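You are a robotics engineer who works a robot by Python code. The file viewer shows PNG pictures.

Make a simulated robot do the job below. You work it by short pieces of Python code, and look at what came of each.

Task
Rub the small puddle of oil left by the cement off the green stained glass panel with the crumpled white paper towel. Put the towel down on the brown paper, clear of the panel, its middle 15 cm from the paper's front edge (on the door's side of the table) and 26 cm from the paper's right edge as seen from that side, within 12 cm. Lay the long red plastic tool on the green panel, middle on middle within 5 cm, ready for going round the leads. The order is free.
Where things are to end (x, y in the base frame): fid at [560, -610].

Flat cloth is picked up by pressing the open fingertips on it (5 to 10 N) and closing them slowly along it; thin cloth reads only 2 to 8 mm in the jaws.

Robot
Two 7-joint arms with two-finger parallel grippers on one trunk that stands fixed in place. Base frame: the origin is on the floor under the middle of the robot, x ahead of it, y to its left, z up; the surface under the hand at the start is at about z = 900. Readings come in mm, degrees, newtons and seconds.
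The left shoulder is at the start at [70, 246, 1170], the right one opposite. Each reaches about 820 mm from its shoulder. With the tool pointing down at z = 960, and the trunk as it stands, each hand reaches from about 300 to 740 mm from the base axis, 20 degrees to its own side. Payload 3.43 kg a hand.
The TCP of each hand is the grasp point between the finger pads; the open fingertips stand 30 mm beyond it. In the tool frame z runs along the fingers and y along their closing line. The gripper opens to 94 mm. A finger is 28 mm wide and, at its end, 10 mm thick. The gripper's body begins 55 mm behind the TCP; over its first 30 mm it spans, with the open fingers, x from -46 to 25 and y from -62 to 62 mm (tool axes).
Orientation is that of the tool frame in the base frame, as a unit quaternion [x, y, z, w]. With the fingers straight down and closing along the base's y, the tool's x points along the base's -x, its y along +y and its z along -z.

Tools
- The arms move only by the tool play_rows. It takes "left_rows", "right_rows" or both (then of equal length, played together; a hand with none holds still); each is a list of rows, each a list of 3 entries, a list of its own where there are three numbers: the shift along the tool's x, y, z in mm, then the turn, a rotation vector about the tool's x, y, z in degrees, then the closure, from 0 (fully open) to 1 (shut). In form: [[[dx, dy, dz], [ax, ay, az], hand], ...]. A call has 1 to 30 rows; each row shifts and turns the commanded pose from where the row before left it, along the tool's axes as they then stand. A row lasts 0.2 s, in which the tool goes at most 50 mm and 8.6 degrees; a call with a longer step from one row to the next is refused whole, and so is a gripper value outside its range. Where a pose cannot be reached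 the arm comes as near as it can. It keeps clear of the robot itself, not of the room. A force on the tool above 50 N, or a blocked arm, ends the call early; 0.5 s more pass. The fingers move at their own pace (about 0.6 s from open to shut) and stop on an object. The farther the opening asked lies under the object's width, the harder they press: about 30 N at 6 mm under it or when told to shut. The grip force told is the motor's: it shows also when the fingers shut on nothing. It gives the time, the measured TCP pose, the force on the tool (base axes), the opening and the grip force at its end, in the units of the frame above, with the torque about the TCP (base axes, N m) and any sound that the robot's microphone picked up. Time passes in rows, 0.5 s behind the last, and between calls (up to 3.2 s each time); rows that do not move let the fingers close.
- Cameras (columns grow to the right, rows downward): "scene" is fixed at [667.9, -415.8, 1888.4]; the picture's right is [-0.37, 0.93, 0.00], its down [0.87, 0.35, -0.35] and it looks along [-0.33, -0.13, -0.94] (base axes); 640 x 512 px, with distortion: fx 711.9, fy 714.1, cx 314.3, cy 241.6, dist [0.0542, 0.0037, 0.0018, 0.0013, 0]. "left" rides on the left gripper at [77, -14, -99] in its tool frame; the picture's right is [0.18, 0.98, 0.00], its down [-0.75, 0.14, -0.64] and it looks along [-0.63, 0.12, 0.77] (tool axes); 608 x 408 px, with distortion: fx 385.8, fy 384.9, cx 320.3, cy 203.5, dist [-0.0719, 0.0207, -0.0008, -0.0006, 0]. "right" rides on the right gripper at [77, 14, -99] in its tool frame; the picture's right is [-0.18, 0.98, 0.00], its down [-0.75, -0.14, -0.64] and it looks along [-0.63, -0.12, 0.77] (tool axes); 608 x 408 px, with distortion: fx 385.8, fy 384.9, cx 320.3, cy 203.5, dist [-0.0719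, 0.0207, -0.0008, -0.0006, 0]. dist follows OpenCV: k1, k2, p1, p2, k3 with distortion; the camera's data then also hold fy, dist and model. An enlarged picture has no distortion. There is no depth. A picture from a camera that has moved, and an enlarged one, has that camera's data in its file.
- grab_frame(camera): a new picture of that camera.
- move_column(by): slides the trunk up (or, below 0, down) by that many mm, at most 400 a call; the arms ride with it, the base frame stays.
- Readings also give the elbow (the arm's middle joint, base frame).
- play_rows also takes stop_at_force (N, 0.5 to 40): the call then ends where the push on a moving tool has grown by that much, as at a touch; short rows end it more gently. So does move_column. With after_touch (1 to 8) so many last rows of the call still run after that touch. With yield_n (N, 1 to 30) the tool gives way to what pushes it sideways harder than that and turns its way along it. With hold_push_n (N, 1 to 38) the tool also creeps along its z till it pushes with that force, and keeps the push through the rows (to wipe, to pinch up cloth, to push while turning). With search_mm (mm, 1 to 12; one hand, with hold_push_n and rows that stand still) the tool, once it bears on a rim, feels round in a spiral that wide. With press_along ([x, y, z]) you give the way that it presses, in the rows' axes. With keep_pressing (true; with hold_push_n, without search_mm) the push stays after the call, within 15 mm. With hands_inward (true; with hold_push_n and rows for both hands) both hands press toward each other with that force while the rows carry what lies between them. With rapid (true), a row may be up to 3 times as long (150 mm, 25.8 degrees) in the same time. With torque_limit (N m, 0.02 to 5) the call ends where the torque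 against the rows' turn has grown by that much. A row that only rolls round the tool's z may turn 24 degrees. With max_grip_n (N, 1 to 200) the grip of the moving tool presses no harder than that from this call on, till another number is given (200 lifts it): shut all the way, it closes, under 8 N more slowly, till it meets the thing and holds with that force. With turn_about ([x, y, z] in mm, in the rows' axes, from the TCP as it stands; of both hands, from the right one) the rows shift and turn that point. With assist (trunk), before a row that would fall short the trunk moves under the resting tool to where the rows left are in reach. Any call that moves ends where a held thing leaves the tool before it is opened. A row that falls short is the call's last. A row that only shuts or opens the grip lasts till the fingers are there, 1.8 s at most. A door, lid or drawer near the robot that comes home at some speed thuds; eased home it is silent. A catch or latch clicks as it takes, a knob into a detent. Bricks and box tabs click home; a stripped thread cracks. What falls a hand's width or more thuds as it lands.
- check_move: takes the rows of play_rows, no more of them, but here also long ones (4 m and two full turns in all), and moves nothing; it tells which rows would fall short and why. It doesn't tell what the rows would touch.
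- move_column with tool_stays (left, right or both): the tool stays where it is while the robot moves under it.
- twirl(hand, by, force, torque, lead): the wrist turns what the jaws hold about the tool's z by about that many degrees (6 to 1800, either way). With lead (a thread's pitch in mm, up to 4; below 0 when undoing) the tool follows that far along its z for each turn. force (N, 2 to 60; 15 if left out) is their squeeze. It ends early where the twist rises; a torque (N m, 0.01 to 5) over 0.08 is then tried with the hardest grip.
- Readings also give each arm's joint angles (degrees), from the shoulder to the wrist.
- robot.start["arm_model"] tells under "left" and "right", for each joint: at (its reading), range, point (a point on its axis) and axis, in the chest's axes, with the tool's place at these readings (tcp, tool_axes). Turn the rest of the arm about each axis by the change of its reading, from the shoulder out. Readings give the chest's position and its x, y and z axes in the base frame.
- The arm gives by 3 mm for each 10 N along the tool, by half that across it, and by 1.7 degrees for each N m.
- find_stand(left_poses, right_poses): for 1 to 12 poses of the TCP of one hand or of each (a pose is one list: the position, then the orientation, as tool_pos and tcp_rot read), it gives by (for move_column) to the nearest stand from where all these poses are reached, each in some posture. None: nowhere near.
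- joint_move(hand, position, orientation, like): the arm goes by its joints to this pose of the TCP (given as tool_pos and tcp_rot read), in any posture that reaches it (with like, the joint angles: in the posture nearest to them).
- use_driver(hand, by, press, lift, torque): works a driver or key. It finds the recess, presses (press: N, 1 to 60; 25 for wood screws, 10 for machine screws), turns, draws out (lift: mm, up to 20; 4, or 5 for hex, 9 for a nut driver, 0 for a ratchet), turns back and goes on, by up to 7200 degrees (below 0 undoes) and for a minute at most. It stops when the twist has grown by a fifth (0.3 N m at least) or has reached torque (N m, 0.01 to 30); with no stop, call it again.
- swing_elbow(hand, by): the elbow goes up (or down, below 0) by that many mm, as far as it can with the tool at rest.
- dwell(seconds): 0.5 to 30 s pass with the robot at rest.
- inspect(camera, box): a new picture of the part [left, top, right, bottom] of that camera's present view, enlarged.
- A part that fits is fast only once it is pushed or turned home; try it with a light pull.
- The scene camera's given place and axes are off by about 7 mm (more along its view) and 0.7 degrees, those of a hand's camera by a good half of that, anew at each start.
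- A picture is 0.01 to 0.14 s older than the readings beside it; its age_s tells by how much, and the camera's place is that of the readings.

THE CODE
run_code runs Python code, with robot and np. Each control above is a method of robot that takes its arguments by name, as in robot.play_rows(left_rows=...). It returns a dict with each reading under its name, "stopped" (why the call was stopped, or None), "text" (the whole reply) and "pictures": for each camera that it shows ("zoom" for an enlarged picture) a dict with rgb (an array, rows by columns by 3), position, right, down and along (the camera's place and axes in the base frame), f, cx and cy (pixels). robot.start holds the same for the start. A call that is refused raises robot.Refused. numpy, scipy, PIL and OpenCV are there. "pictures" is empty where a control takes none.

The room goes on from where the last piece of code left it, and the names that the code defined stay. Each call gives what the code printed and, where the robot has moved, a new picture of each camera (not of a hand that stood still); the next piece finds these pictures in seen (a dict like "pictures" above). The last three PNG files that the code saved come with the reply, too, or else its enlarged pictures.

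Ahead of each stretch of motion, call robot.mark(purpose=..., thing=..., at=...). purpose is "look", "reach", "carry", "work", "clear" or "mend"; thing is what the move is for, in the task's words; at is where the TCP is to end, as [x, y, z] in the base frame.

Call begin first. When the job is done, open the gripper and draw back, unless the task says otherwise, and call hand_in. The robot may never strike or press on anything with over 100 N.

Request:
begin()

```text
The code runs in /workdir/runs/start0.
t: 0.0
left_tool_pos: [488.0, -45.5, 1132.6]
left_tcp_rot: [0.0, 1.0, 0.0, 0.0]
left_ft_force: [0.1, -0.3, -0.2]
left_wrist_torque: [0.02, -0.01, 0.0]
left_opening: 94.0
left_finger_force: 0.0
left_joint angles: [147.3, -11.2, 39.0, 75.1, 12.4, -86.7, 67.9]
left_elbow: [242.8, 170.4, 1392.5]
right_tool_pos: [334.4, -478.1, 1230.8]
right_tcp_rot: [0.0, 1.0, 0.0, 0.0]
right_ft_force: [-0.8, -0.4, -0.3]
right_wrist_torque: [0.03, -0.01, -0.01]
right_opening: 94.2
right_finger_force: 0.1
right_joint angles: [169.6, -12.6, -53.4, 104.1, 45.1, -96.0, -26.6]
right_elbow: [135.8, -207.4, 1448.7]
trunk travel left (down, up): [-750.0, 90.0]
chest position: [-0.5, -0.0, 1170.6]
chest axes: [[1.0, 0.0002, -0.0001], [-0.0002, 1.0, 0.0002], [0.0001, -0.0002, 1.0]]
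at 0 s; pictures: scene, right, left
```

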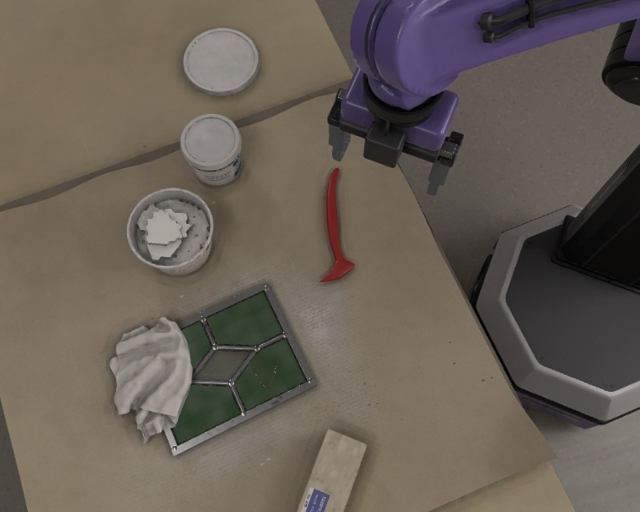

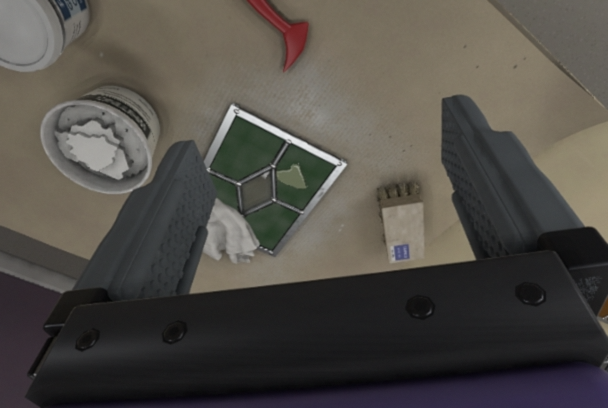

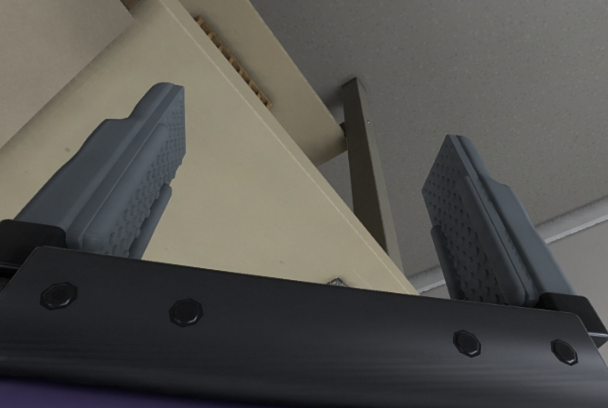

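```python
import numpy as np, cv2
from PIL import Image
print(robot.start.keys())
for k,p in robot.start['pictures'].items():
    print(k,{a:(b if a!='rgb' else b.shape) for a,b in p.items()})
print(robot.start['arm_model'])
z=robot.inspect(camera='scene',box=[90,260,340,470])
z2=robot.inspect(camera='right',box=[180,80,370,270])
z3=robot.inspect(camera='scene',box=[260,150,420,300])
print(z['text'])
print({a:(b if a!='rgb' else b.shape) for a,b in z['pictures']['zoom'].items()})
```

```text
dict_keys(['stopped', 'text', 't', 'left_tool_pos', 'left_tcp_rot', 'left_ft_force', 'left_wrist_torque', 'left_opening', 'left_finger_force', 'left_joint angles', 'left_elbow', 'right_tool_pos', 'right_tcp_rot', 'right_ft_force', 'right_wrist_torque', 'right_opening', 'right_finger_force', 'right_joint angles', 'right_elbow', 'trunk travel left (down, up)', 'chest position', 'chest axes', 'pictures', 'arm_model'])
scene {'position': array([ 667.9, -415.8, 1888.4]), 'right': array([-0.374 ,  0.9274,  0.    ]), 'down': array([ 0.8685,  0.3502, -0.3509]), 'along': array([-0.3254, -0.1312, -0.9364]), 'f': 711.9, 'cx': 314.3, 'cy': 241.6, 'fy': 714.1, 'dist': array([0.0542, 0.0037, 0.0018, 0.0013, 0.    ]), 'model': 'radial', 'age_s': 0.074, 'rgb': (512, 640, 3)}
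right {'position': array([ 259.5, -463.5, 1329.6]), 'right': array([0.1839, 0.9829, 0.0016]), 'down': array([ 0.7531, -0.142 ,  0.6424]), 'along': array([ 0.6316, -0.1169, -0.7664]), 'f': 385.8, 'cx': 320.3, 'cy': 203.5, 'fy': 384.9, 'dist': array([-0.0719,  0.0207, -0.0008, -0.0006,  0.    ]), 'model': 'radial', 'age_s': 0.08, 'rgb': (408, 608, 3)}
left {'position': array([ 409.6,  -60.3, 1231.5]), 'right': array([-1.837e-01,  9.830e-01, -5.000e-04]), 'down': array([0.7534, 0.1412, 0.6423]), 'along': array([ 0.6315,  0.1176, -0.7665]), 'f': 385.8, 'cx': 320.3, 'cy': 203.5, 'fy': 384.9, 'dist': array([-0.0719,  0.0207, -0.0008, -0.0006,  0.    ]), 'model': 'radial', 'age_s': 0.084, 'rgb': (408, 608, 3)}
{'left': {'at': [147.32, -11.25, 39.03, 75.15, 12.42, -86.67, 67.87], 'range': [[-66.0, 170.0], [-23.0, 147.0], [-147.0, 147.0], [2.0, 144.0], [-164.0, 164.0], [-164.0, 164.0], [-172.0, 172.0]], 'point': [[69.9, 177.2, 0.0], [69.9, 246.5, 0.0], [115.9, 229.5, 71.8], [240.6, 171.7, 223.6], [326.6, 101.6, 219.8], [486.7, -45.6, 153.0], [486.7, -45.6, 98.0]], 'axis': [[0.0, -1.0, 0.0002], [-0.8418, 0.0001, 0.5399], [-0.5295, 0.1949, -0.8256], [0.6119, 0.7619, -0.2126], [-0.7037, 0.647, 0.2936], [-0.8021, -0.3263, 0.5001], [-0.0001, 0.0001, 1.0]], 'slides': [False, False, False, False, False, False, False], 'tcp': [486.7, -45.6, -37.0], 'tool_axes': [[-1.0, 0.0, -0.0001], [0.0, 1.0, -0.0001], [0.0001, -0.0001, -1.0]]}, 'right': {'at': [169.6, -12.57, -53.37, 104.14, 45.09, -95.95, -26.56], 'range': [[-66.0, 170.0], [-23.0, 147.0], [-147.0, 147.0], [2.0, 144.0], [-164.0, 164.0], [-164.0, 164.0], [-172.0, 172.0]], 'point': [[69.9, -176.9, 0.1], [69.9, -246.1, 0.1], [85.2, -227.2, 83.5], [139.2, -206.3, 280.0], [208.3, -292.7, 289.6], [334.9, -477.5, 250.4], [334.9, -477.5, 195.4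]], 'axis': [[0.0, -1.0, 0.0002], [0.9836, 0.0, -0.1804], [0.1761, 0.2177, 0.96], [0.7659, 0.5823, -0.2726], [0.5566, -0.8127, -0.1723], [-0.3872, -0.7746, -0.5], [-0.0001, -0.0002, -1.0]], 'slides': [False, False, False, False, False, False, False], 'tcp': [334.9, -477.6, 60.4], 'tool_axes': [[-1.0, 0.0, 0.0001], [0.0, 1.0, -0.0002], [-0.0001, -0.0002, -1.0]]}}
2.46 times; it has an f, cx and cy of its own
{'position': array([ 667.9, -415.8, 1888.4]), 'right': array([-0.374 ,  0.9274,  0.    ]), 'down': array([ 0.8685,  0.3502, -0.3509]), 'along': array([-0.3254, -0.1312, -0.9364]), 'f': 1753.0, 'cx': 563.3, 'cy': -44.7, 'age_s': 0.074, 'rgb': (512, 640, 3)}
at 0 s; pictures: 002_zoom.png, 003_zoom.png, 004_zoom.png
```

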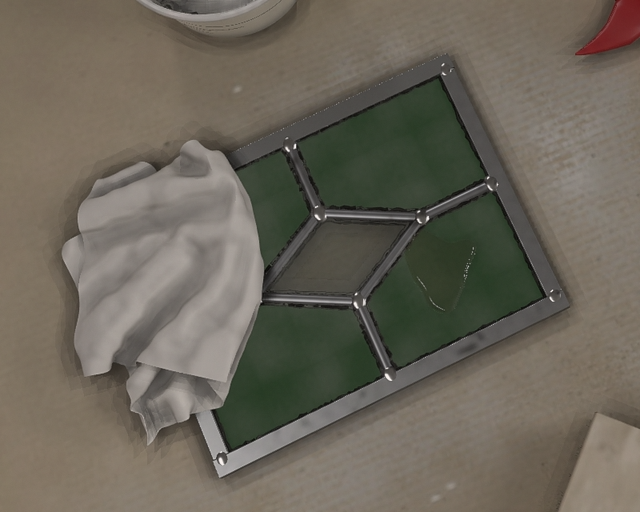

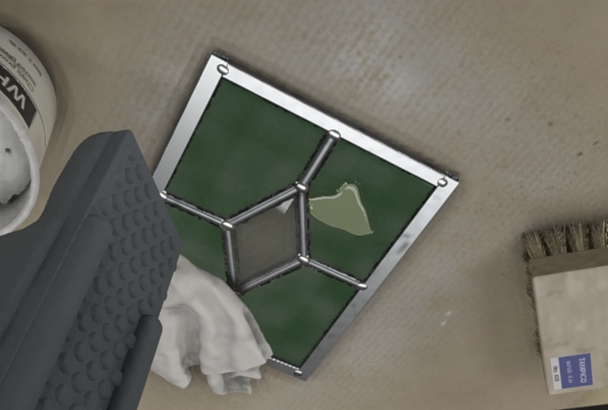

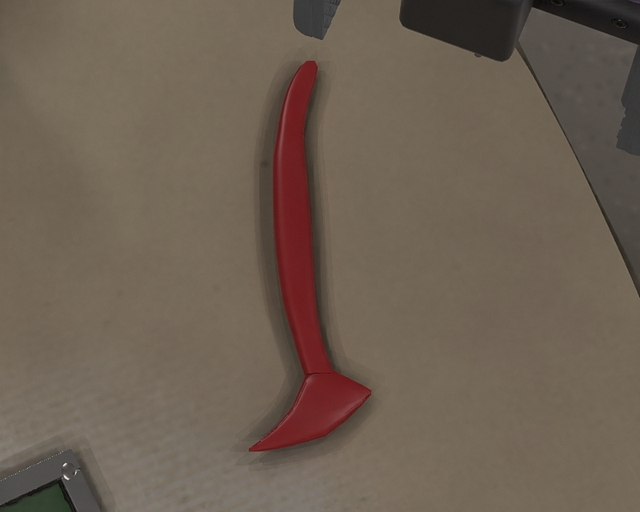

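```python
from scipy.spatial.transform import Rotation as Rot
def ray(p,uv):
    uv=np.array(uv,float).reshape(-1,1,2)
    K=np.array([[p['f'],0,p['cx']],[0,p.get('fy',p['f']),p['cy']],[0,0,1]])
    d=np.array(p['dist'],float) if 'dist' in p else np.zeros(5)
    n=cv2.undistortPoints(uv,K,d).reshape(-1,2)
    r=n[:,:1]*p['right']+n[:,1:]*p['down']+p['along']
    return r/np.linalg.norm(r,axis=1,keepdims=True)
def onz(p,uv,z):
    r=ray(p,uv); o=np.array(p['position'])
    return o+r*((z-o[2])/r[:,2])[:,None]
def proj(p,X):
    X=np.array(X,float).reshape(-1,3)-p['position']
    c=np.stack([X@p['right'],X@p['down'],X@p['along']],1)
    K=np.array([[p['f'],0,p['cx']],[0,p.get('fy',p['f']),p['cy']],[0,0,1]])
    d=np.array(p['dist'],float) if 'dist' in p else np.zeros(5)
    uv,_=cv2.projectPoints(c,np.zeros(3),np.zeros(3),K,d)
    return uv.reshape(-1,2)
def tri(obs):
    A=np.zeros((3,3));b=np.zeros(3);L=[]
    for p,uv in obs:
        r=ray(p,uv)[0];o=np.array(p['position']);M=np.eye(3)-np.outer(r,r);A+=M;b+=M@o;L.append((M,o))
    X=np.linalg.solve(A,b)
    return X,[round(float(np.linalg.norm(M@(X-o))),1) for M,o in L]
def ortho(p,z,x0,x1,y0,y1,s=1.0,grid=50):
    # picture: up = +x, left = +y
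    H=int((x1-x0)*s);W=int((y1-y0)*s)
    xs=x1-(np.arange(H)+.5)/s; ys=y1-(np.arange(W)+.5)/s
    Y,X=np.meshgrid(ys,xs)
    P=np.stack([X.ravel(),Y.ravel(),np.full(X.size,z)],1)
    d=P-p['position']; a=d@p['along']; u=(d@p['right'])/a; v=(d@p['down'])/a
    k=np.array(p['dist'],float) if 'dist' in p else np.zeros(5)
    r2=u*u+v*v; f=1+k[0]*r2+k[1]*r2*r2
    uu=u*f+2*k[2]*u*v+k[3]*(r2+2*u*u); vv=v*f+k[2]*(r2+2*v*v)+2*k[3]*u*v
    U=(uu*p['f']+p['cx']);V=(vv*p.get('fy',p['f'])+p['cy'])
    U[(a<=0)|(r2>2)]=-10
    im=cv2.remap(np.ascontiguousarray(p['rgb']),U.reshape(H,W).astype(np.float32),V.reshape(H,W).astype(np.float32),cv2.INTER_CUBIC)
    if grid:
        ov=im.copy()
        for x in np.arange(np.ceil(x0/grid)*grid,x1,grid):
            r=int((x1-x)*s);cv2.line(ov,(0,r),(W,r),(0,255,255),1)
        for y in np.arange(np.ceil(y0/grid)*grid,y1,grid):
            c=int((y1-y)*s);cv2.line(ov,(c,0),(c,H),(0,255,255),1)
        im=cv2.addWeighted(ov,.25,im,.75,0)
        for x in np.arange(np.ceil(x0/grid)*grid,x1,grid):
            r=int((x1-x)*s);cv2.putText(im,str(int(x)),(2,r-2),0,.4,(255,255,0),1)
        for y in np.arange(np.ceil(y0/grid)*grid,y1,grid):
            c=int((y1-y)*s);cv2.putText(im,str(int(y)),(c+2,12),0,.4,(255,255,0),1)
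    return im
S0=robot.start['pictures']['scene'];R0=robot.start['pictures']['right'];L0=robot.start['pictures']['left']
Z1=z['pictures']['zoom'];Z2=z2['pictures']['zoom'];Z3=z3['pictures']['zoom']
pairs={'c_top':((447,68),(223,69)),'c_right':((555,296),(442,182)),'c_bot':((222,459),(297,371)),'midR':((492,184),(334,134)),'d1':((422,217),(301,187)),'d2':((320,214),(228,224)),'d3':((359,300),(304,260)),'e':((390,376),(362,286))}
PP={}
for k,(a,b) in pairs.items():
    X,e=tri([(Z1,a),(Z2,b)]);PP[k]=X;print(k,X.round(1),e, onz(Z1,a,908).round(1), onz(Z2,b,908).round(1))
print(tri([(Z3,(250,451)),(R0,(284,71))]),tri([(Z3,(371,393)),(R0,(308,23))]))
Image.fromarray(ortho(S0,900,-150,850,-1100,0,0.9,100)).save('o1.png')
Image.fromarray(ortho(R0,900,-150,850,-1100,0,0.9,100)).save('o2.png')
Image.fromarray(ortho(L0,900,200,1200,-700,400,0.9,100)).save('o3.png')
```

```text
c_top [ 428.2 -583.9  950.8] [1.7, 1.7] [[ 417.7 -589.8  908. ]] [[ 447.  -599.5  908. ]]
c_right [ 521.9 -484.   941.3] [4.6, 4.6] [[ 516.8 -481.7  908. ]] [[ 544.7 -490.8  908. ]]
c_bot [ 664.8 -611.6  935.7] [1.9, 1.9] [[ 665.  -615.4  908. ]] [[ 693.4 -624.1  908. ]]
midR [ 478.3 -537.6  944.7] [3.4, 3.4] [[ 471.4 -538.8  908. ]] [[ 499.1 -548.4  908. ]]
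d1 [ 509.2 -565.2  943.5] [2.6, 2.6] [[ 503.7 -568.2  908. ]] [[ 532.2 -577.5  908. ]]
d2 [ 528.3 -616.6  941.3] [1.3, 1.3] [[ 523.7 -622.4  908. ]] [[ 551.3 -631.2  908. ]]
d3 [ 563.  -578.4  941.8] [2.2, 2.2] [[ 559.6 -582.   908. ]] [[ 589.5 -590.9  908. ]]
e [ 593.1 -548.   938.5] [3.0, 3.0] [[ 591.1 -549.2  908. ]] [[ 619.2 -557.8  908. ]]
(array([ 394.37560447, -521.55360765,  951.67093346]), [3.3, 3.3]) (array([ 353.61735266, -486.93012568,  952.16955421]), [5.1, 5.1])
at 0 s; pictures: o1.png, o2.png, o3.png
```

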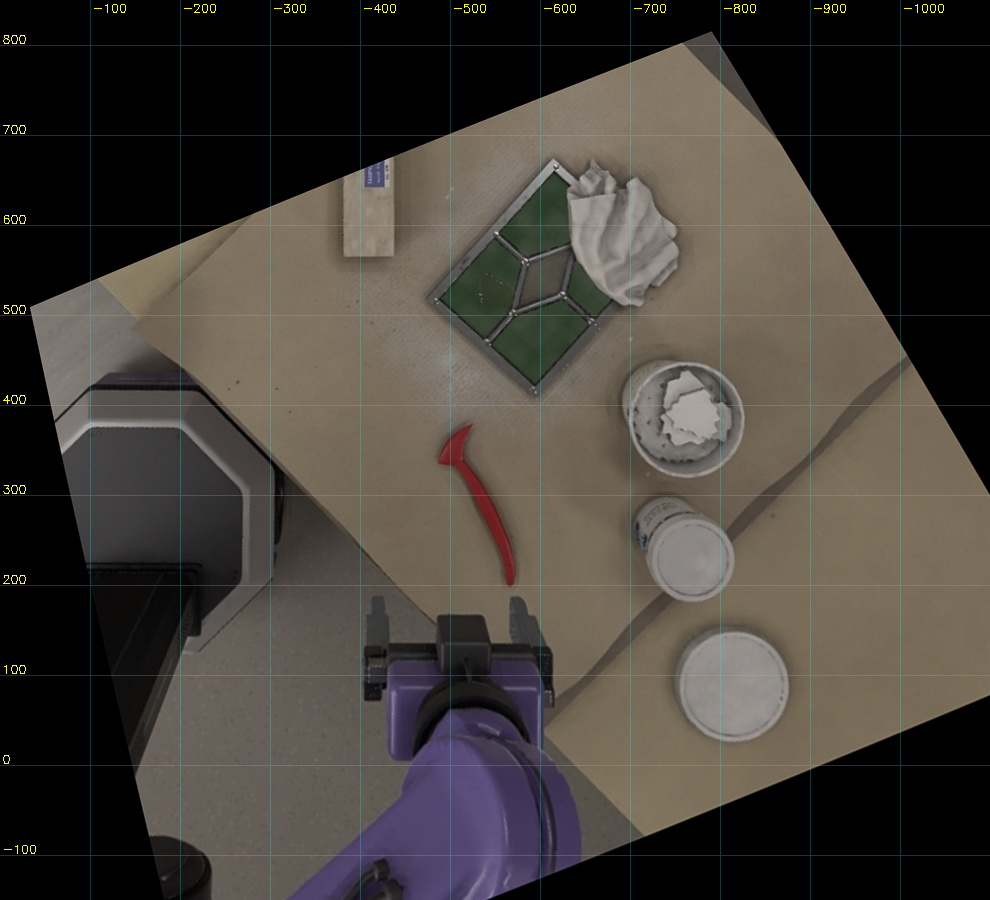

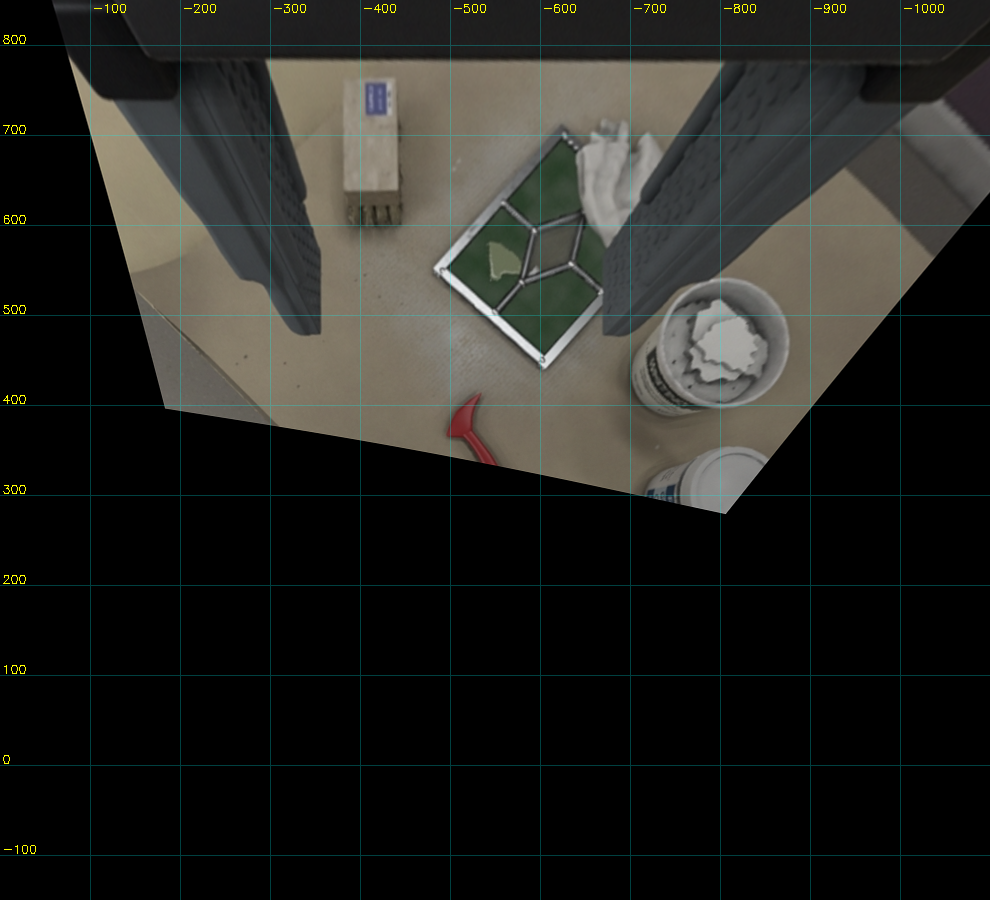

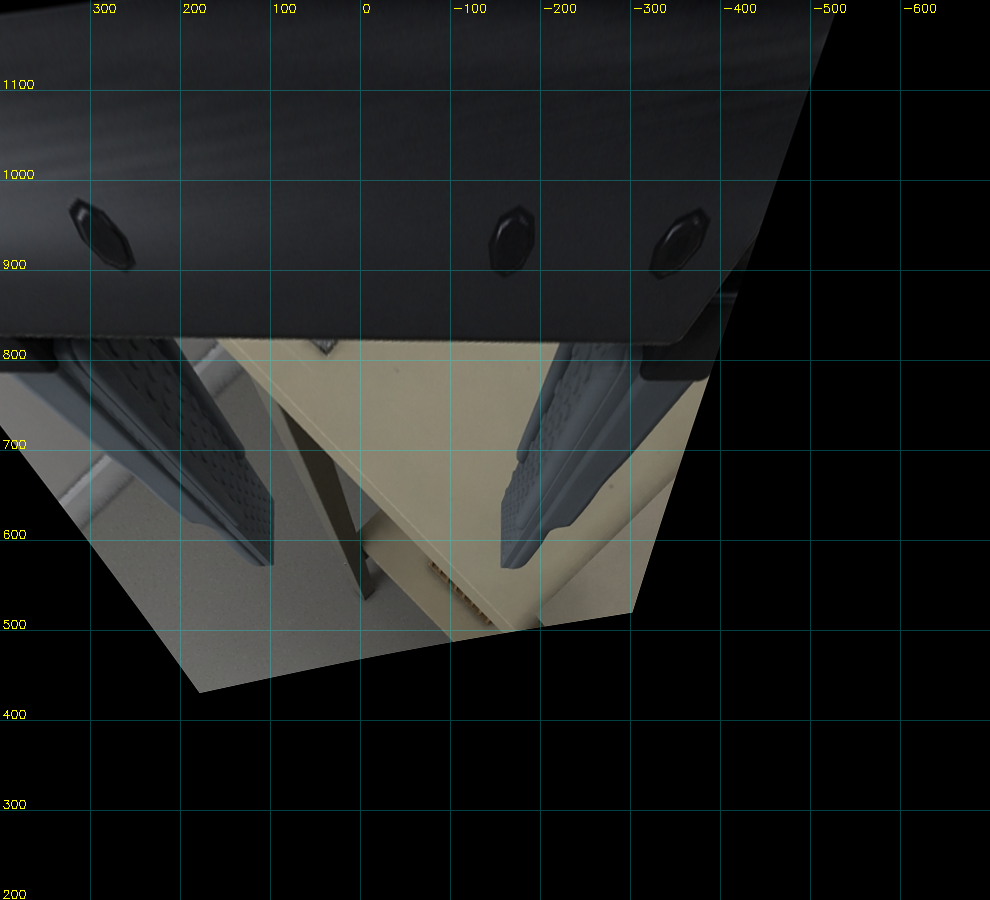

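```python
a=robot.inspect(camera='right',box=[0,190,200,400])
b=robot.inspect(camera='left',box=[308,60,608,330])
c=robot.inspect(camera='scene',box=[0,340,200,512])
```

```text
at 0 s; pictures: 005_zoom.png, 006_zoom.png, 007_zoom.png
```

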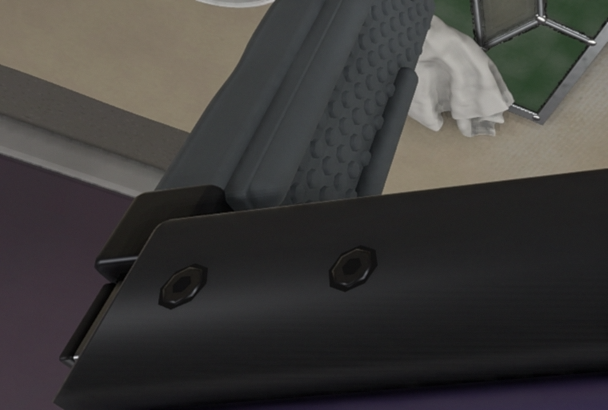

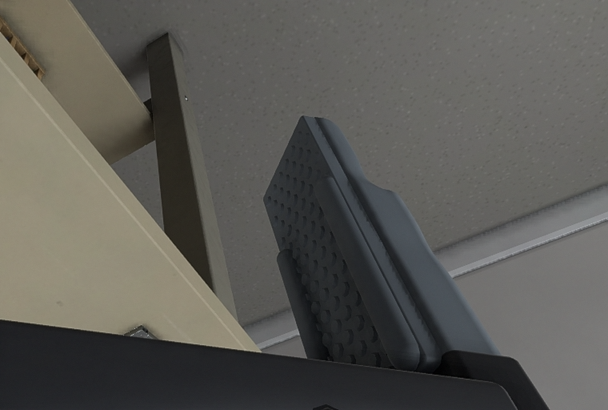

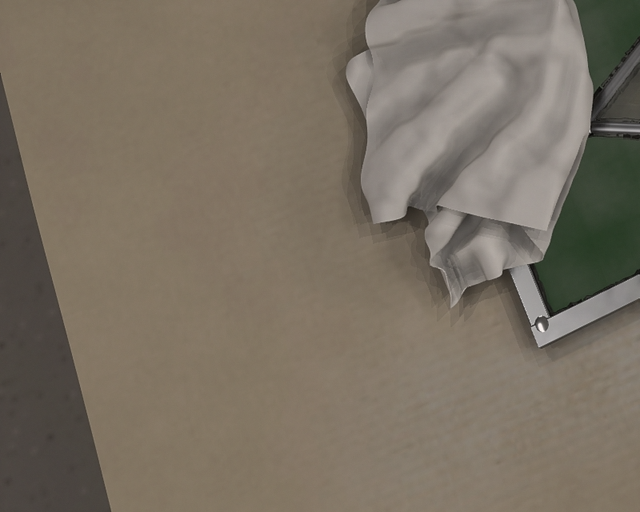

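```python
A=a['pictures']['zoom'];B=b['pictures']['zoom'];C=c['pictures']['zoom']
u=np.array([1,1,0])/2**.5; v=np.array([1,-1,0])/2**.5
def uvw(P): P=np.atleast_2d(P); return np.stack([P@u,P@v,P[:,2]],1).round(0)
print('far wall foot',uvw(onz(A,[(0,120),(160,178)],0)))
print('far table edge',uvw(onz(A,[(0,66),(190,134)],910)),uvw(onz(C,[(0,72),(110,511)],910)))
print('left wall foot',uvw(onz(B,[(440,255),(600,190),(250,328)],0)))
print('near edge',uvw(onz(S0,[(400,165),(555,458),(318,0)],910)))
print('paper right edge',uvw(onz(S0,[(0,211),(180,150),(350,88)],910)))
print('paper left edge',uvw(onz(S0,[(555,458),(430,511)],910)))
Image.fromarray(ortho(R0,0,0,3000,-3000,0,0.3,500)).save('o2.png')
Image.fromarray(ortho(L0,0,0,3000,-1000,2000,0.3,500)).save('o3.png')
```

```text
far wall foot [[-738. 2675.    0.]
 [-322. 2697.    0.]]
far table edge [[-338. 1121.  910.]
 [-192. 1121.  910.]] [[-167. 1097.  910.]
 [  36. 1100.  910.]]
left wall foot [[1779.  186.    0.]
 [1772. -242.    0.]
 [1770.  816.    0.]]
near edge [[-223.  454.  910.]
 [ 239.  452.  910.]
 [-553.  449.  910.]]
paper right edge [[-386. 1031.  910.]
 [-378.  754.  910.]
 [-377.  469.  910.]]
paper left edge [[239. 452. 910.]
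 [235. 630. 910.]]
at 0 s; pictures: o2.png, o3.png
```

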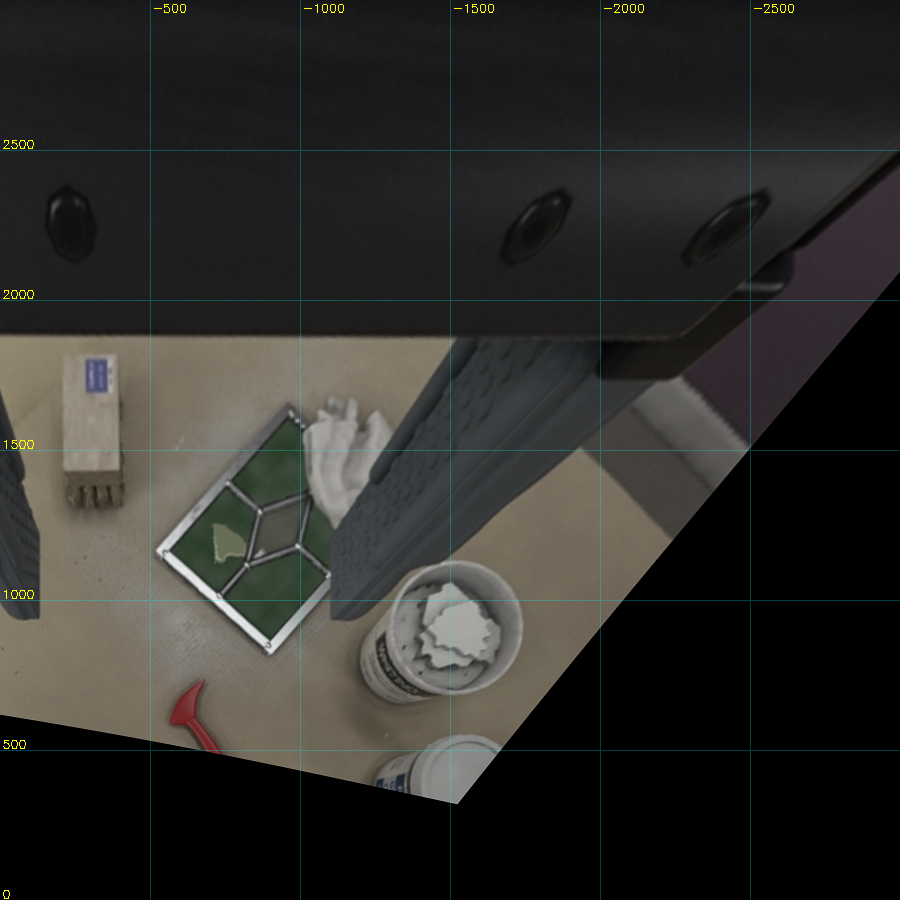

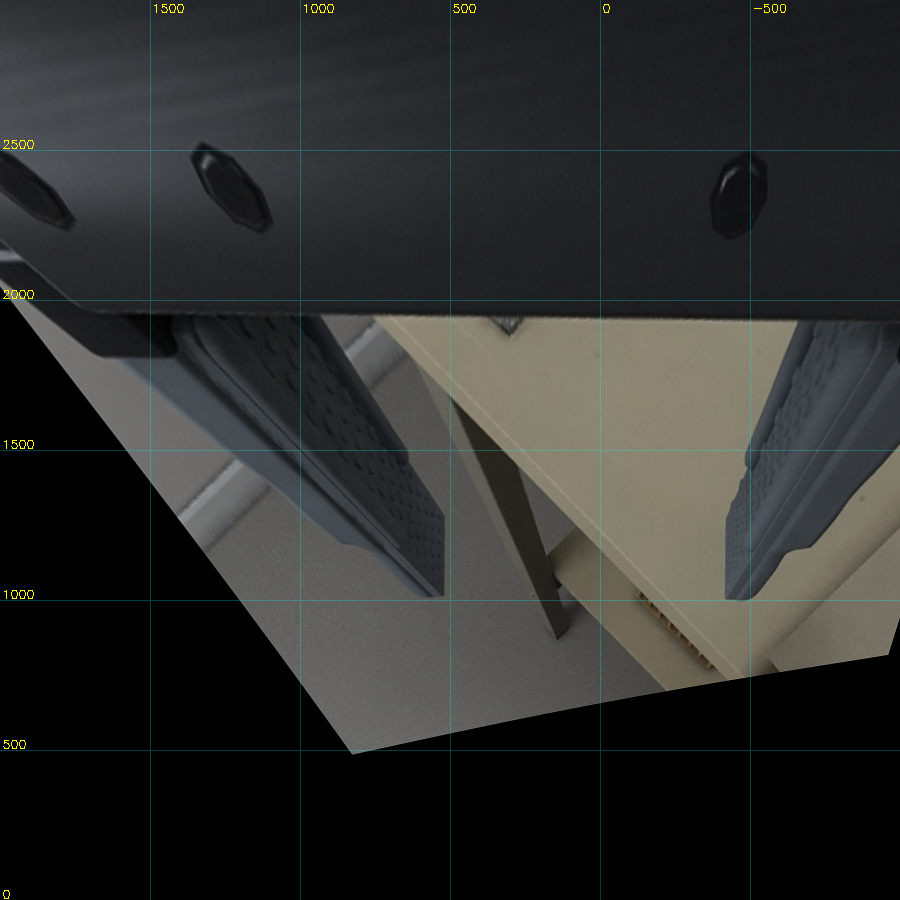

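```python
t1=robot.inspect(camera='scene',box=[95,310,215,450])['pictures']['zoom']
t2=robot.inspect(camera='right',box=[190,190,290,270])['pictures']['zoom']
t3=robot.inspect(camera='right',box=[245,135,347,205])['pictures']['zoom']
def Rdown(yaw,tilt=0,tdir=None):
    # yaw: heading of tool -x ; tilt: fingers lean outward toward heading tdir
    R=Rot.from_euler('z',yaw,degrees=True)*Rot.from_quat([0,1,0,0])
    if tdir is None: tdir=yaw
    ax=np.array([np.sin(np.radians(tdir)),-np.cos(np.radians(tdir)),0])
    return Rot.from_rotvec(ax*np.radians(tilt))*R
print(Rdown(-45,30).as_matrix().round(2))
def row_to(p0,R0_,p1,R1,g):
    return [list(map(float,R0_.inv().apply(np.array(p1)-p0))),list(map(float,np.degrees((R0_.inv()*R1).as_rotvec()))),g]
p0=np.array(robot.start['right_tool_pos']);Rr=Rot.from_quat(robot.start['right_tcp_rot'])
for tl in (0,15,25,35):
    r=robot.check_move(right_rows=[row_to(p0,Rr,[620-30*np.sin(np.radians(tl))*.75,-695+30*np.sin(np.radians(tl))*.65,945],Rdown(-40,tl),0)])
    print(tl,r['text'])
```

```text
[[-0.61  0.71  0.35]
 [ 0.61  0.71 -0.35]
 [-0.5   0.   -0.87]]
0 right hand would fall short: row 1 (row 1: the arm is stretched; short by 107.0 mm and 9.0 degrees; no clear posture reaches the last pose from here; with assist the robot looks for a place from which the rows are in reach)
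15 right hand would fall short: row 1 (row 1: the arm is stretched; short by 39.0 mm and 4.0 degrees; no clear posture reaches the last pose from here; it does with the tool turned by [-19.0, -23.0, 0.0] degrees about the base axes; with assist the robot looks for a place from which the rows are in reach)
25 every row is in reach
35 every row is in reach
at 0 s; pictures: scene, 008_zoom.png, 009_zoom.png, 010_zoom.png
```

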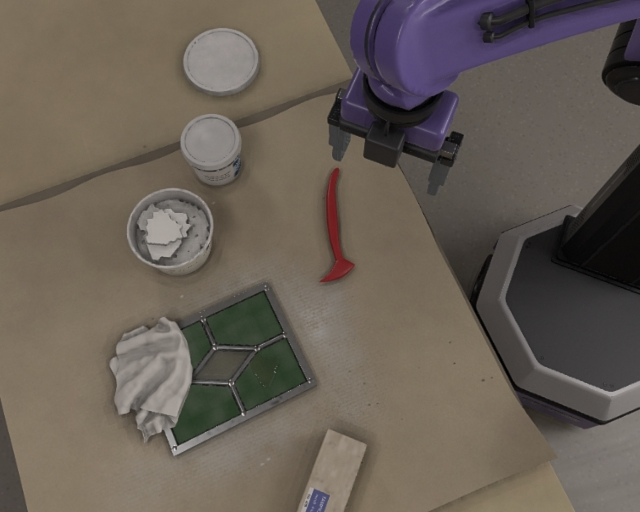

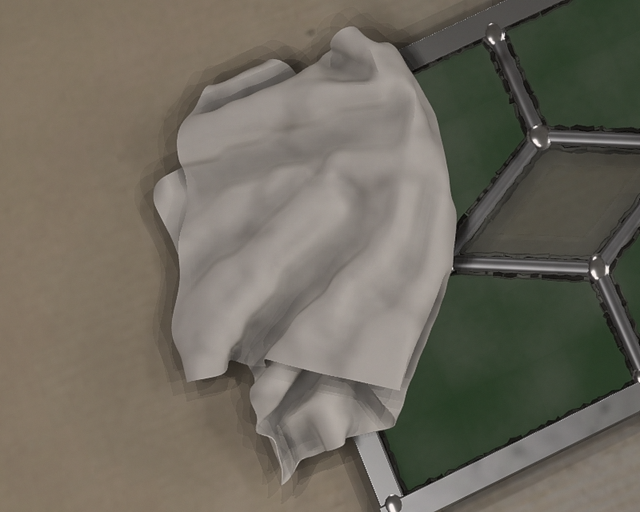

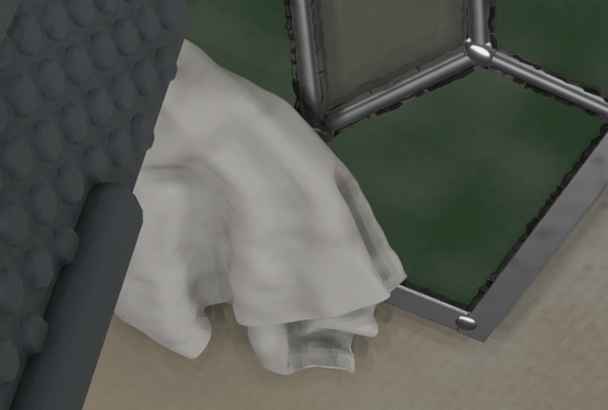

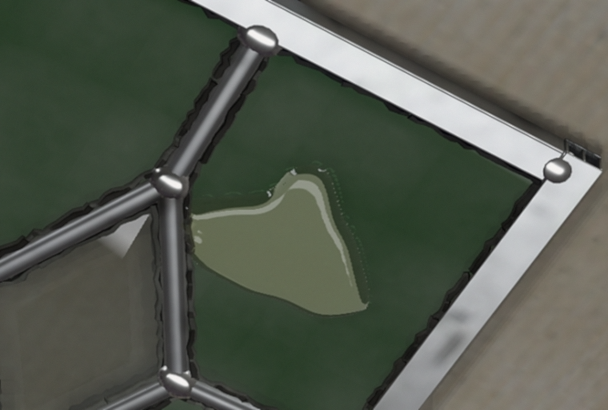

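```python
from scipy.spatial.transform import Slerp
ST=dict(robot.start)
def upd(r):
    global ST
    ST.update({k:v for k,v in r.items() if k not in('pictures',)})
    return r
def cur(h='right'):
    return np.array(ST[h+'_tool_pos'],float),Rot.from_quat(ST[h+'_tcp_rot'])
def poses_to_rows(p,R,poses):
    rows=[]
    for q,Q,g in poses:
        rows.append(row_to(p,R,q,Q,float(g)));p=np.array(q,float);R=Q
    return rows
def line(p,R,g0,p1,R1,g1,step=40,ang=7,ease=True):
    p=np.array(p,float);p1=np.array(p1,float)
    d=np.linalg.norm(p1-p);a=np.degrees((R.inv()*R1).magnitude())
    n=max(1,int(np.ceil(max(d/step,a/ang))))
    if ease and n>=2:
        w=np.array([.5]+[1]*(n-1)+[.5])
    else: w=np.ones(n)
    s=np.cumsum(w)/w.sum();s[-1]=1
    sl=Slerp([0,1],Rot.concatenate([R,R1]))
    return [(p+(p1-p)*t,sl(t),g0+(g1-g0)*t) for t in s]
def show(r,h='right'):
    print('stopped',r['stopped'],'t',r['t'],'pos',r[h+'_tool_pos'],'rot',r[h+'_tcp_rot'],'F',r[h+'_ft_force'],'T',r[h+'_wrist_torque'],'open',r[h+'_opening'],'grip',r[h+'_finger_force'],'J',r[h+'_joint angles'],'chest',r.get('chest position'))
def play(poses,h='right',**kw):
    p,R=cur(h);rows=poses_to_rows(p,R,poses)
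    r=upd(robot.play_rows(**{h+'_rows':rows},**kw));show(r,h);return r
def check(poses,h='right'):
    p,R=cur(h);return robot.check_move(**{h+'_rows':poses_to_rows(p,R,poses)})['text']
p,R=cur()
W1=np.array([445,-550,1175.]);RW1=Rdown(-28,22)
P=line(p,R,0,W1,RW1,0)
P2=line(W1,RW1,0,[549,-624,1090],Rdown(-45,28),0)
P3=line([549,-624,1090],Rdown(-45,28),0,[610,-685,938],Rdown(-45,28),0)
print(check(P+P2+P3))
robot.mark(purpose='reach',thing='crumpled white paper towel',at=[605,-680,940])
r=play(P)
H1=r['pictures']['right'] if 'right' in r['pictures'] else None
print(r['text'])
```

```text
every row is in reach
stopped None t 2.2 pos [446.5, -550.8, 1173.4] rot [0.237, 0.952, -0.047, 0.186] F [-0.7, 0.3, -0.4] T [0.03, 0.02, 0.0] open 94.2 grip 0.0 J [154.5, -6.4, -55.9, 99.2, 57.3, -63.9, -21.7] chest [-0.5, -0.0, 1170.4]
t: 2.2
left_tool_pos: [488.0, -45.7, 1132.5]
left_tcp_rot: [0.0, 1.0, 0.0, 0.0]
left_ft_force: [1.2, 0.7, 0.1]
left_wrist_torque: [-0.02, -0.03, 0.02]
left_opening: 94.0
left_finger_force: 0.0
left_joint angles: [147.3, -11.3, 39.0, 75.1, 12.4, -86.7, 67.9]
left_elbow: [241.8, 171.1, 1395.6]
right_tool_pos: [446.5, -550.8, 1173.4]
right_tcp_rot: [0.237, 0.952, -0.047, 0.186]
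right_ft_force: [-0.7, 0.3, -0.4]
right_wrist_torque: [0.03, 0.02, 0.0]
right_opening: 94.2
right_finger_force: 0.0
right_joint angles: [154.5, -6.4, -55.9, 99.2, 57.3, -63.9, -21.7]
right_elbow: [211.5, -236.9, 1426.1]
right joints allow a turn about the tool's z of: [200.0, -170.0]
trunk travel left (down, up): [-750.0, 90.0]
chest position: [-0.5, -0.0, 1170.4]
chest axes: [[1.0, 0.0, 0.0], [0.0, 1.0, 0.0002], [0.0, -0.0002, 1.0]]
at 2 s; pictures: scene, right
```

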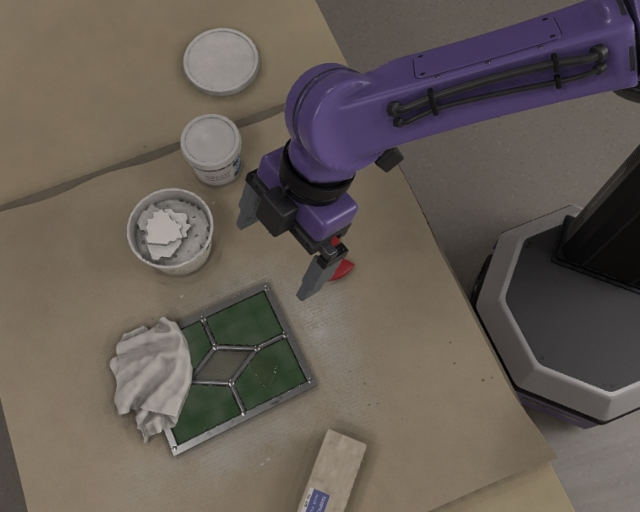

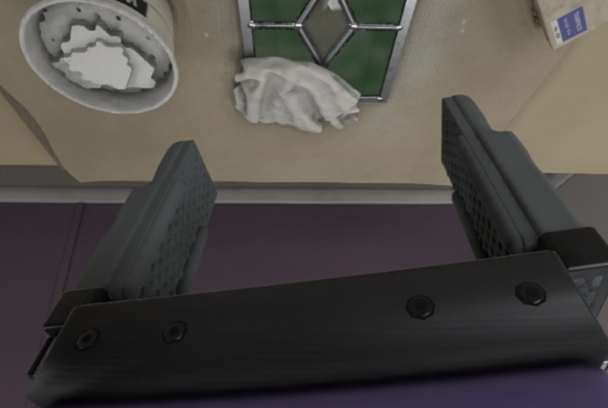

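```python
e1=robot.inspect(camera='right',box=[0,150,230,330])['pictures']['zoom']
e2=robot.inspect(camera='right',box=[200,0,430,154])['pictures']['zoom']
e3=robot.inspect(camera='right',box=[430,120,608,280])['pictures']['zoom']
print(uvw(onz(H1,[(0,187),(80,188),(130,188),(215,189),(450,190),(570,175)],0)))
```

```text
Traceback (most recent call last):
  File "code7", line 5, in <module>
    print(uvw(onz(H1,[(0,187),(80,188),(130,188),(215,189),(450,190),(570,175)],0)))
              ~~~^^^^^^^^^^^^^^^^^^^^^^^^^^^^^^^^^^^^^^^^^^^^^^^^^^^^^^^^^^^^^^^^^
  File "code2", line 11, in onz
    r=ray(p,uv); o=np.array(p['position'])
  File "code2", line 5, in ray
    K=np.array([[p['f'],0,p['cx']],[0,p.get('fy',p['f']),p['cy']],[0,0,1]])
                 ~^^^^^
TypeError: 'NoneType' object is not subscriptable
at 2 s; pictures: 019_zoom.png, 020_zoom.png, 021_zoom.png
```

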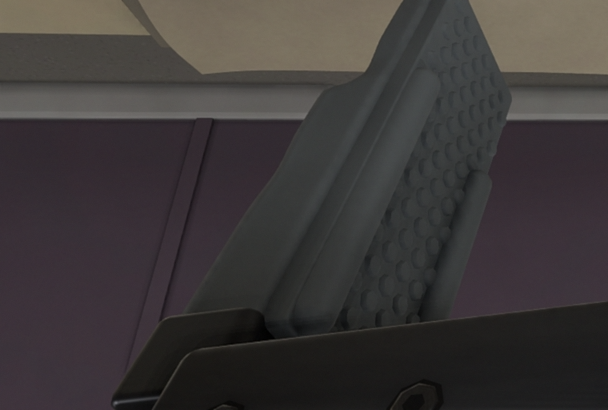

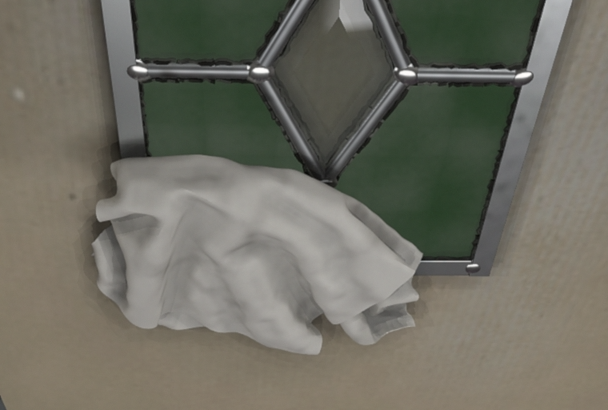

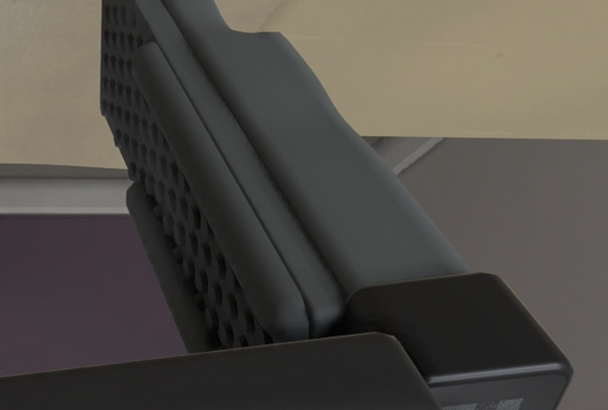

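```python
H1=seen['right'] if 'right' in seen else robot.grab_frame(camera='right')['pictures']['right']
print(seen.keys(),H1['position'])
print(uvw(onz(H1,[(0,187),(80,188),(130,188),(215,189),(450,190),(570,175)],0)))
pp={'c_bot':((222,459),(297,371),(472,268)),'d2':((320,214),(228,224),(260,72)),'d3':((359,300),(304,260),(406,75)),'e':((390,376),(362,286),(525,77)),'f':((290,146),(163,196),(137,72))}
for k,(a_,b_,c_) in pp.items():
    print(k,[ (X.round(1),e) for X,e in (tri([(Z2,b_),(e2,c_)]),tri([(Z1,a_),(e2,c_)]))])
    print('   ',onz(Z1,a_,915).round(1),onz(Z2,b_,915).round(1),onz(e2,c_,915).round(1))
tw={'corner':((402,389),(390,293),(415,272)),'c2':((268,360),(235,320),(322,312)),'c3':((189,381),(195,358),(319,354)),'c4':((284,484),(352,372),(413,324))}
for k,(a_,b_,c_) in tw.items():
    print(k,[ (X.round(1),e) for X,e in (tri([(t2,b_),(e2,c_)]),tri([(t1,a_),(e2,c_)]))])
Image.fromarray(ortho(e2,920,450,750,-820,-520,2.5,25)).save('o1.png')
Image.fromarray(ortho(Z1,920,450,750,-820,-520,2.5,25)).save('o2.png')
```

```text
dict_keys(['scene', 'right', 'left']) [ 356.3 -486.9 1236.5]
[[-1635.  2666.     0.]
 [-1185.  2675.     0.]
 [ -895.  2674.     0.]
 [ -394.  2684.     0.]
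 [ 1143.  2686.     0.]
 [ 1925.  2481.     0.]]
c_bot [(array([ 626.3, -599.2,  973.7]), [0.3, 0.3]), (array([ 664.6, -612.2,  936.9]), [2.7, 2.7])]
    [[ 665.1 -613.9  915. ]] [[ 686.2 -621.5  915. ]] [[ 687.1 -624.4  915. ]]
d2 [(array([ 530.7, -619.9,  939.1]), [1.2, 1.2]), (array([ 528.5, -616.5,  944.7]), [1.9, 1.9])]
    [[ 524.8 -620.9  915. ]] [[ 546.5 -628.4  915. ]] [[ 545.7 -631.9  915. ]]
d3 [(array([ 552.1, -577.2,  956.6]), [1.0, 1.0]), (array([ 562.7, -579.5,  942.5]), [3.3, 3.3])]
    [[ 560.4 -580.8  915. ]] [[ 584.  -588.8  915. ]] [[ 581.9 -591.9  915. ]]
e [(array([ 591. , -551.4,  941.2]), [1.0, 1.0]), (array([ 593. , -549. ,  938.8]), [4.0, 4.0])]
    [[ 591.6 -548.2  915. ]] [[ 613.3 -556.2  915. ]] [[ 612.  -558.3  915. ]]
f [(array([ 501.7, -648.6,  943.2]), [1.2, 1.2]), (array([ 500.8, -646.3,  947.5]), [1.1, 1.1])]
    [[ 495.5 -653.2  915. ]] [[ 518.4 -660.9  915. ]] [[ 516.7 -665.5  915. ]]
corner [(array([ 602.8, -611.2,  984.4]), [0.4, 0.4]), (array([ 628.5, -621.6,  958.9]), [2.3, 2.3])]
c2 [(array([ 601.1, -651.6,  984.3]), [2.6, 2.6]), (array([ 636.3, -673. ,  944.2]), [2.4, 2.4])]
c3 [(array([ 642.4, -683.5,  959.3]), [0.0, 0.0]), (array([ 654.1, -691.8,  947.9]), [0.2, 0.2])]
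c4 [(array([ 648.7, -638.6,  965.3]), [0.8, 0.8]), (array([ 672.3, -648.9,  942.2]), [2.1, 2.1])]
at 2 s; pictures: o1.png, o2.png
```

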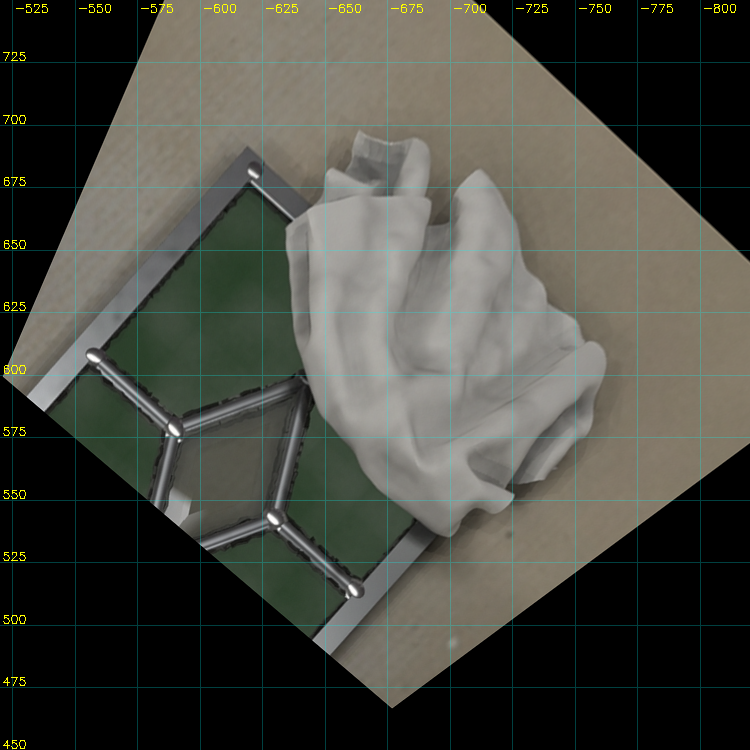

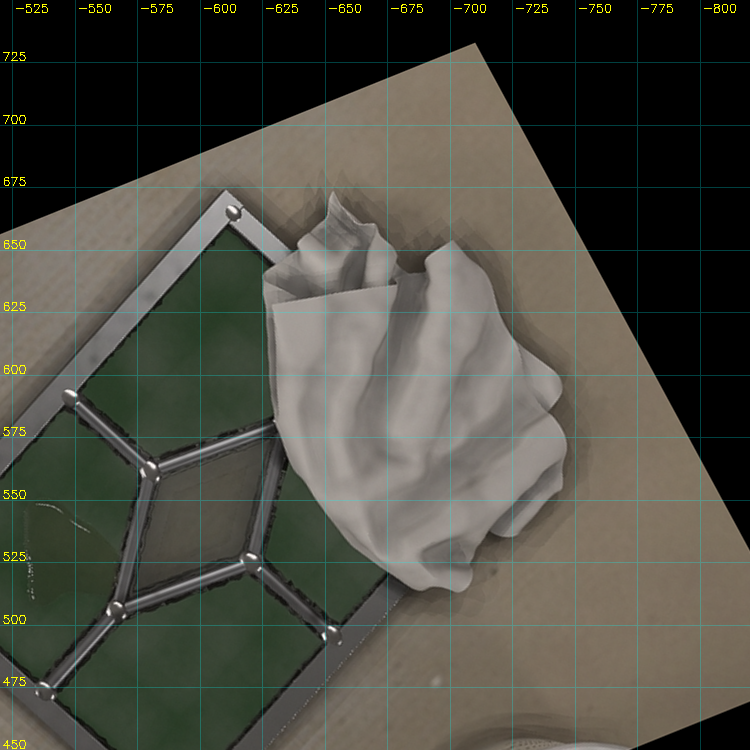

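```python
S1=seen['scene'];T1=cur()
p,R=cur()
W2=np.array([553,-626,1075.]);RG=Rdown(-45,28)
r=play(line(p,R,0,W2,RG,0))
H2=robot.grab_frame(camera='right')['pictures']['right'];S2=robot.grab_frame(camera='scene')['pictures']['scene'];T2=cur()
def tips(T,op=94):
    p,R=T
    return np.array([p+R.apply([x,y,30]) for y in(-op/2,op/2) for x in (-8,8)])
for S,T in ((S0,(p0,Rr)),(S1,T1),(S2,T2)): print(proj(S,tips(T)).round(1))
print(proj(H2,tips(T2)).round(1))
g1=robot.inspect(camera='scene',box=[100,270,340,462])['pictures']['zoom']
g2=robot.inspect(camera='right',box=[160,0,460,200])['pictures']['zoom']
print(proj(g1,tips(T2)).round(1))
```

```text
stopped None t 4.1 pos [551.0, -626.1, 1075.2] rot [0.371, 0.897, -0.091, 0.222] F [-1.0, 0.3, 0.4] T [0.02, 0.03, -0.05] open 94.2 grip 0.1 J [128.4, 5.3, -54.1, 75.8, 62.4, -50.7, -5.8] chest [0.1, 0.4, 1171.3]
[[333.3 167.1]
 [338.7 154.7]
 [416.3 197.1]
 [421.3 184.3]]
[[236.  239.4]
 [247.  233.4]
 [289.7 302.3]
 [300.4 295.2]]
[[157.5 312.8]
 [169.8 309.9]
 [183.3 385.4]
 [195.8 381.6]]
[[208.4 180.4]
 [193.8 148.4]
 [436.  145. ]
 [436.1 108.2]]
[[152.7 115.7]
 [185.5 108.1]
 [222.  308.3]
 [255.3 298.4]]
at 4 s; pictures: scene, right, 025_zoom.png, 026_zoom.png
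```

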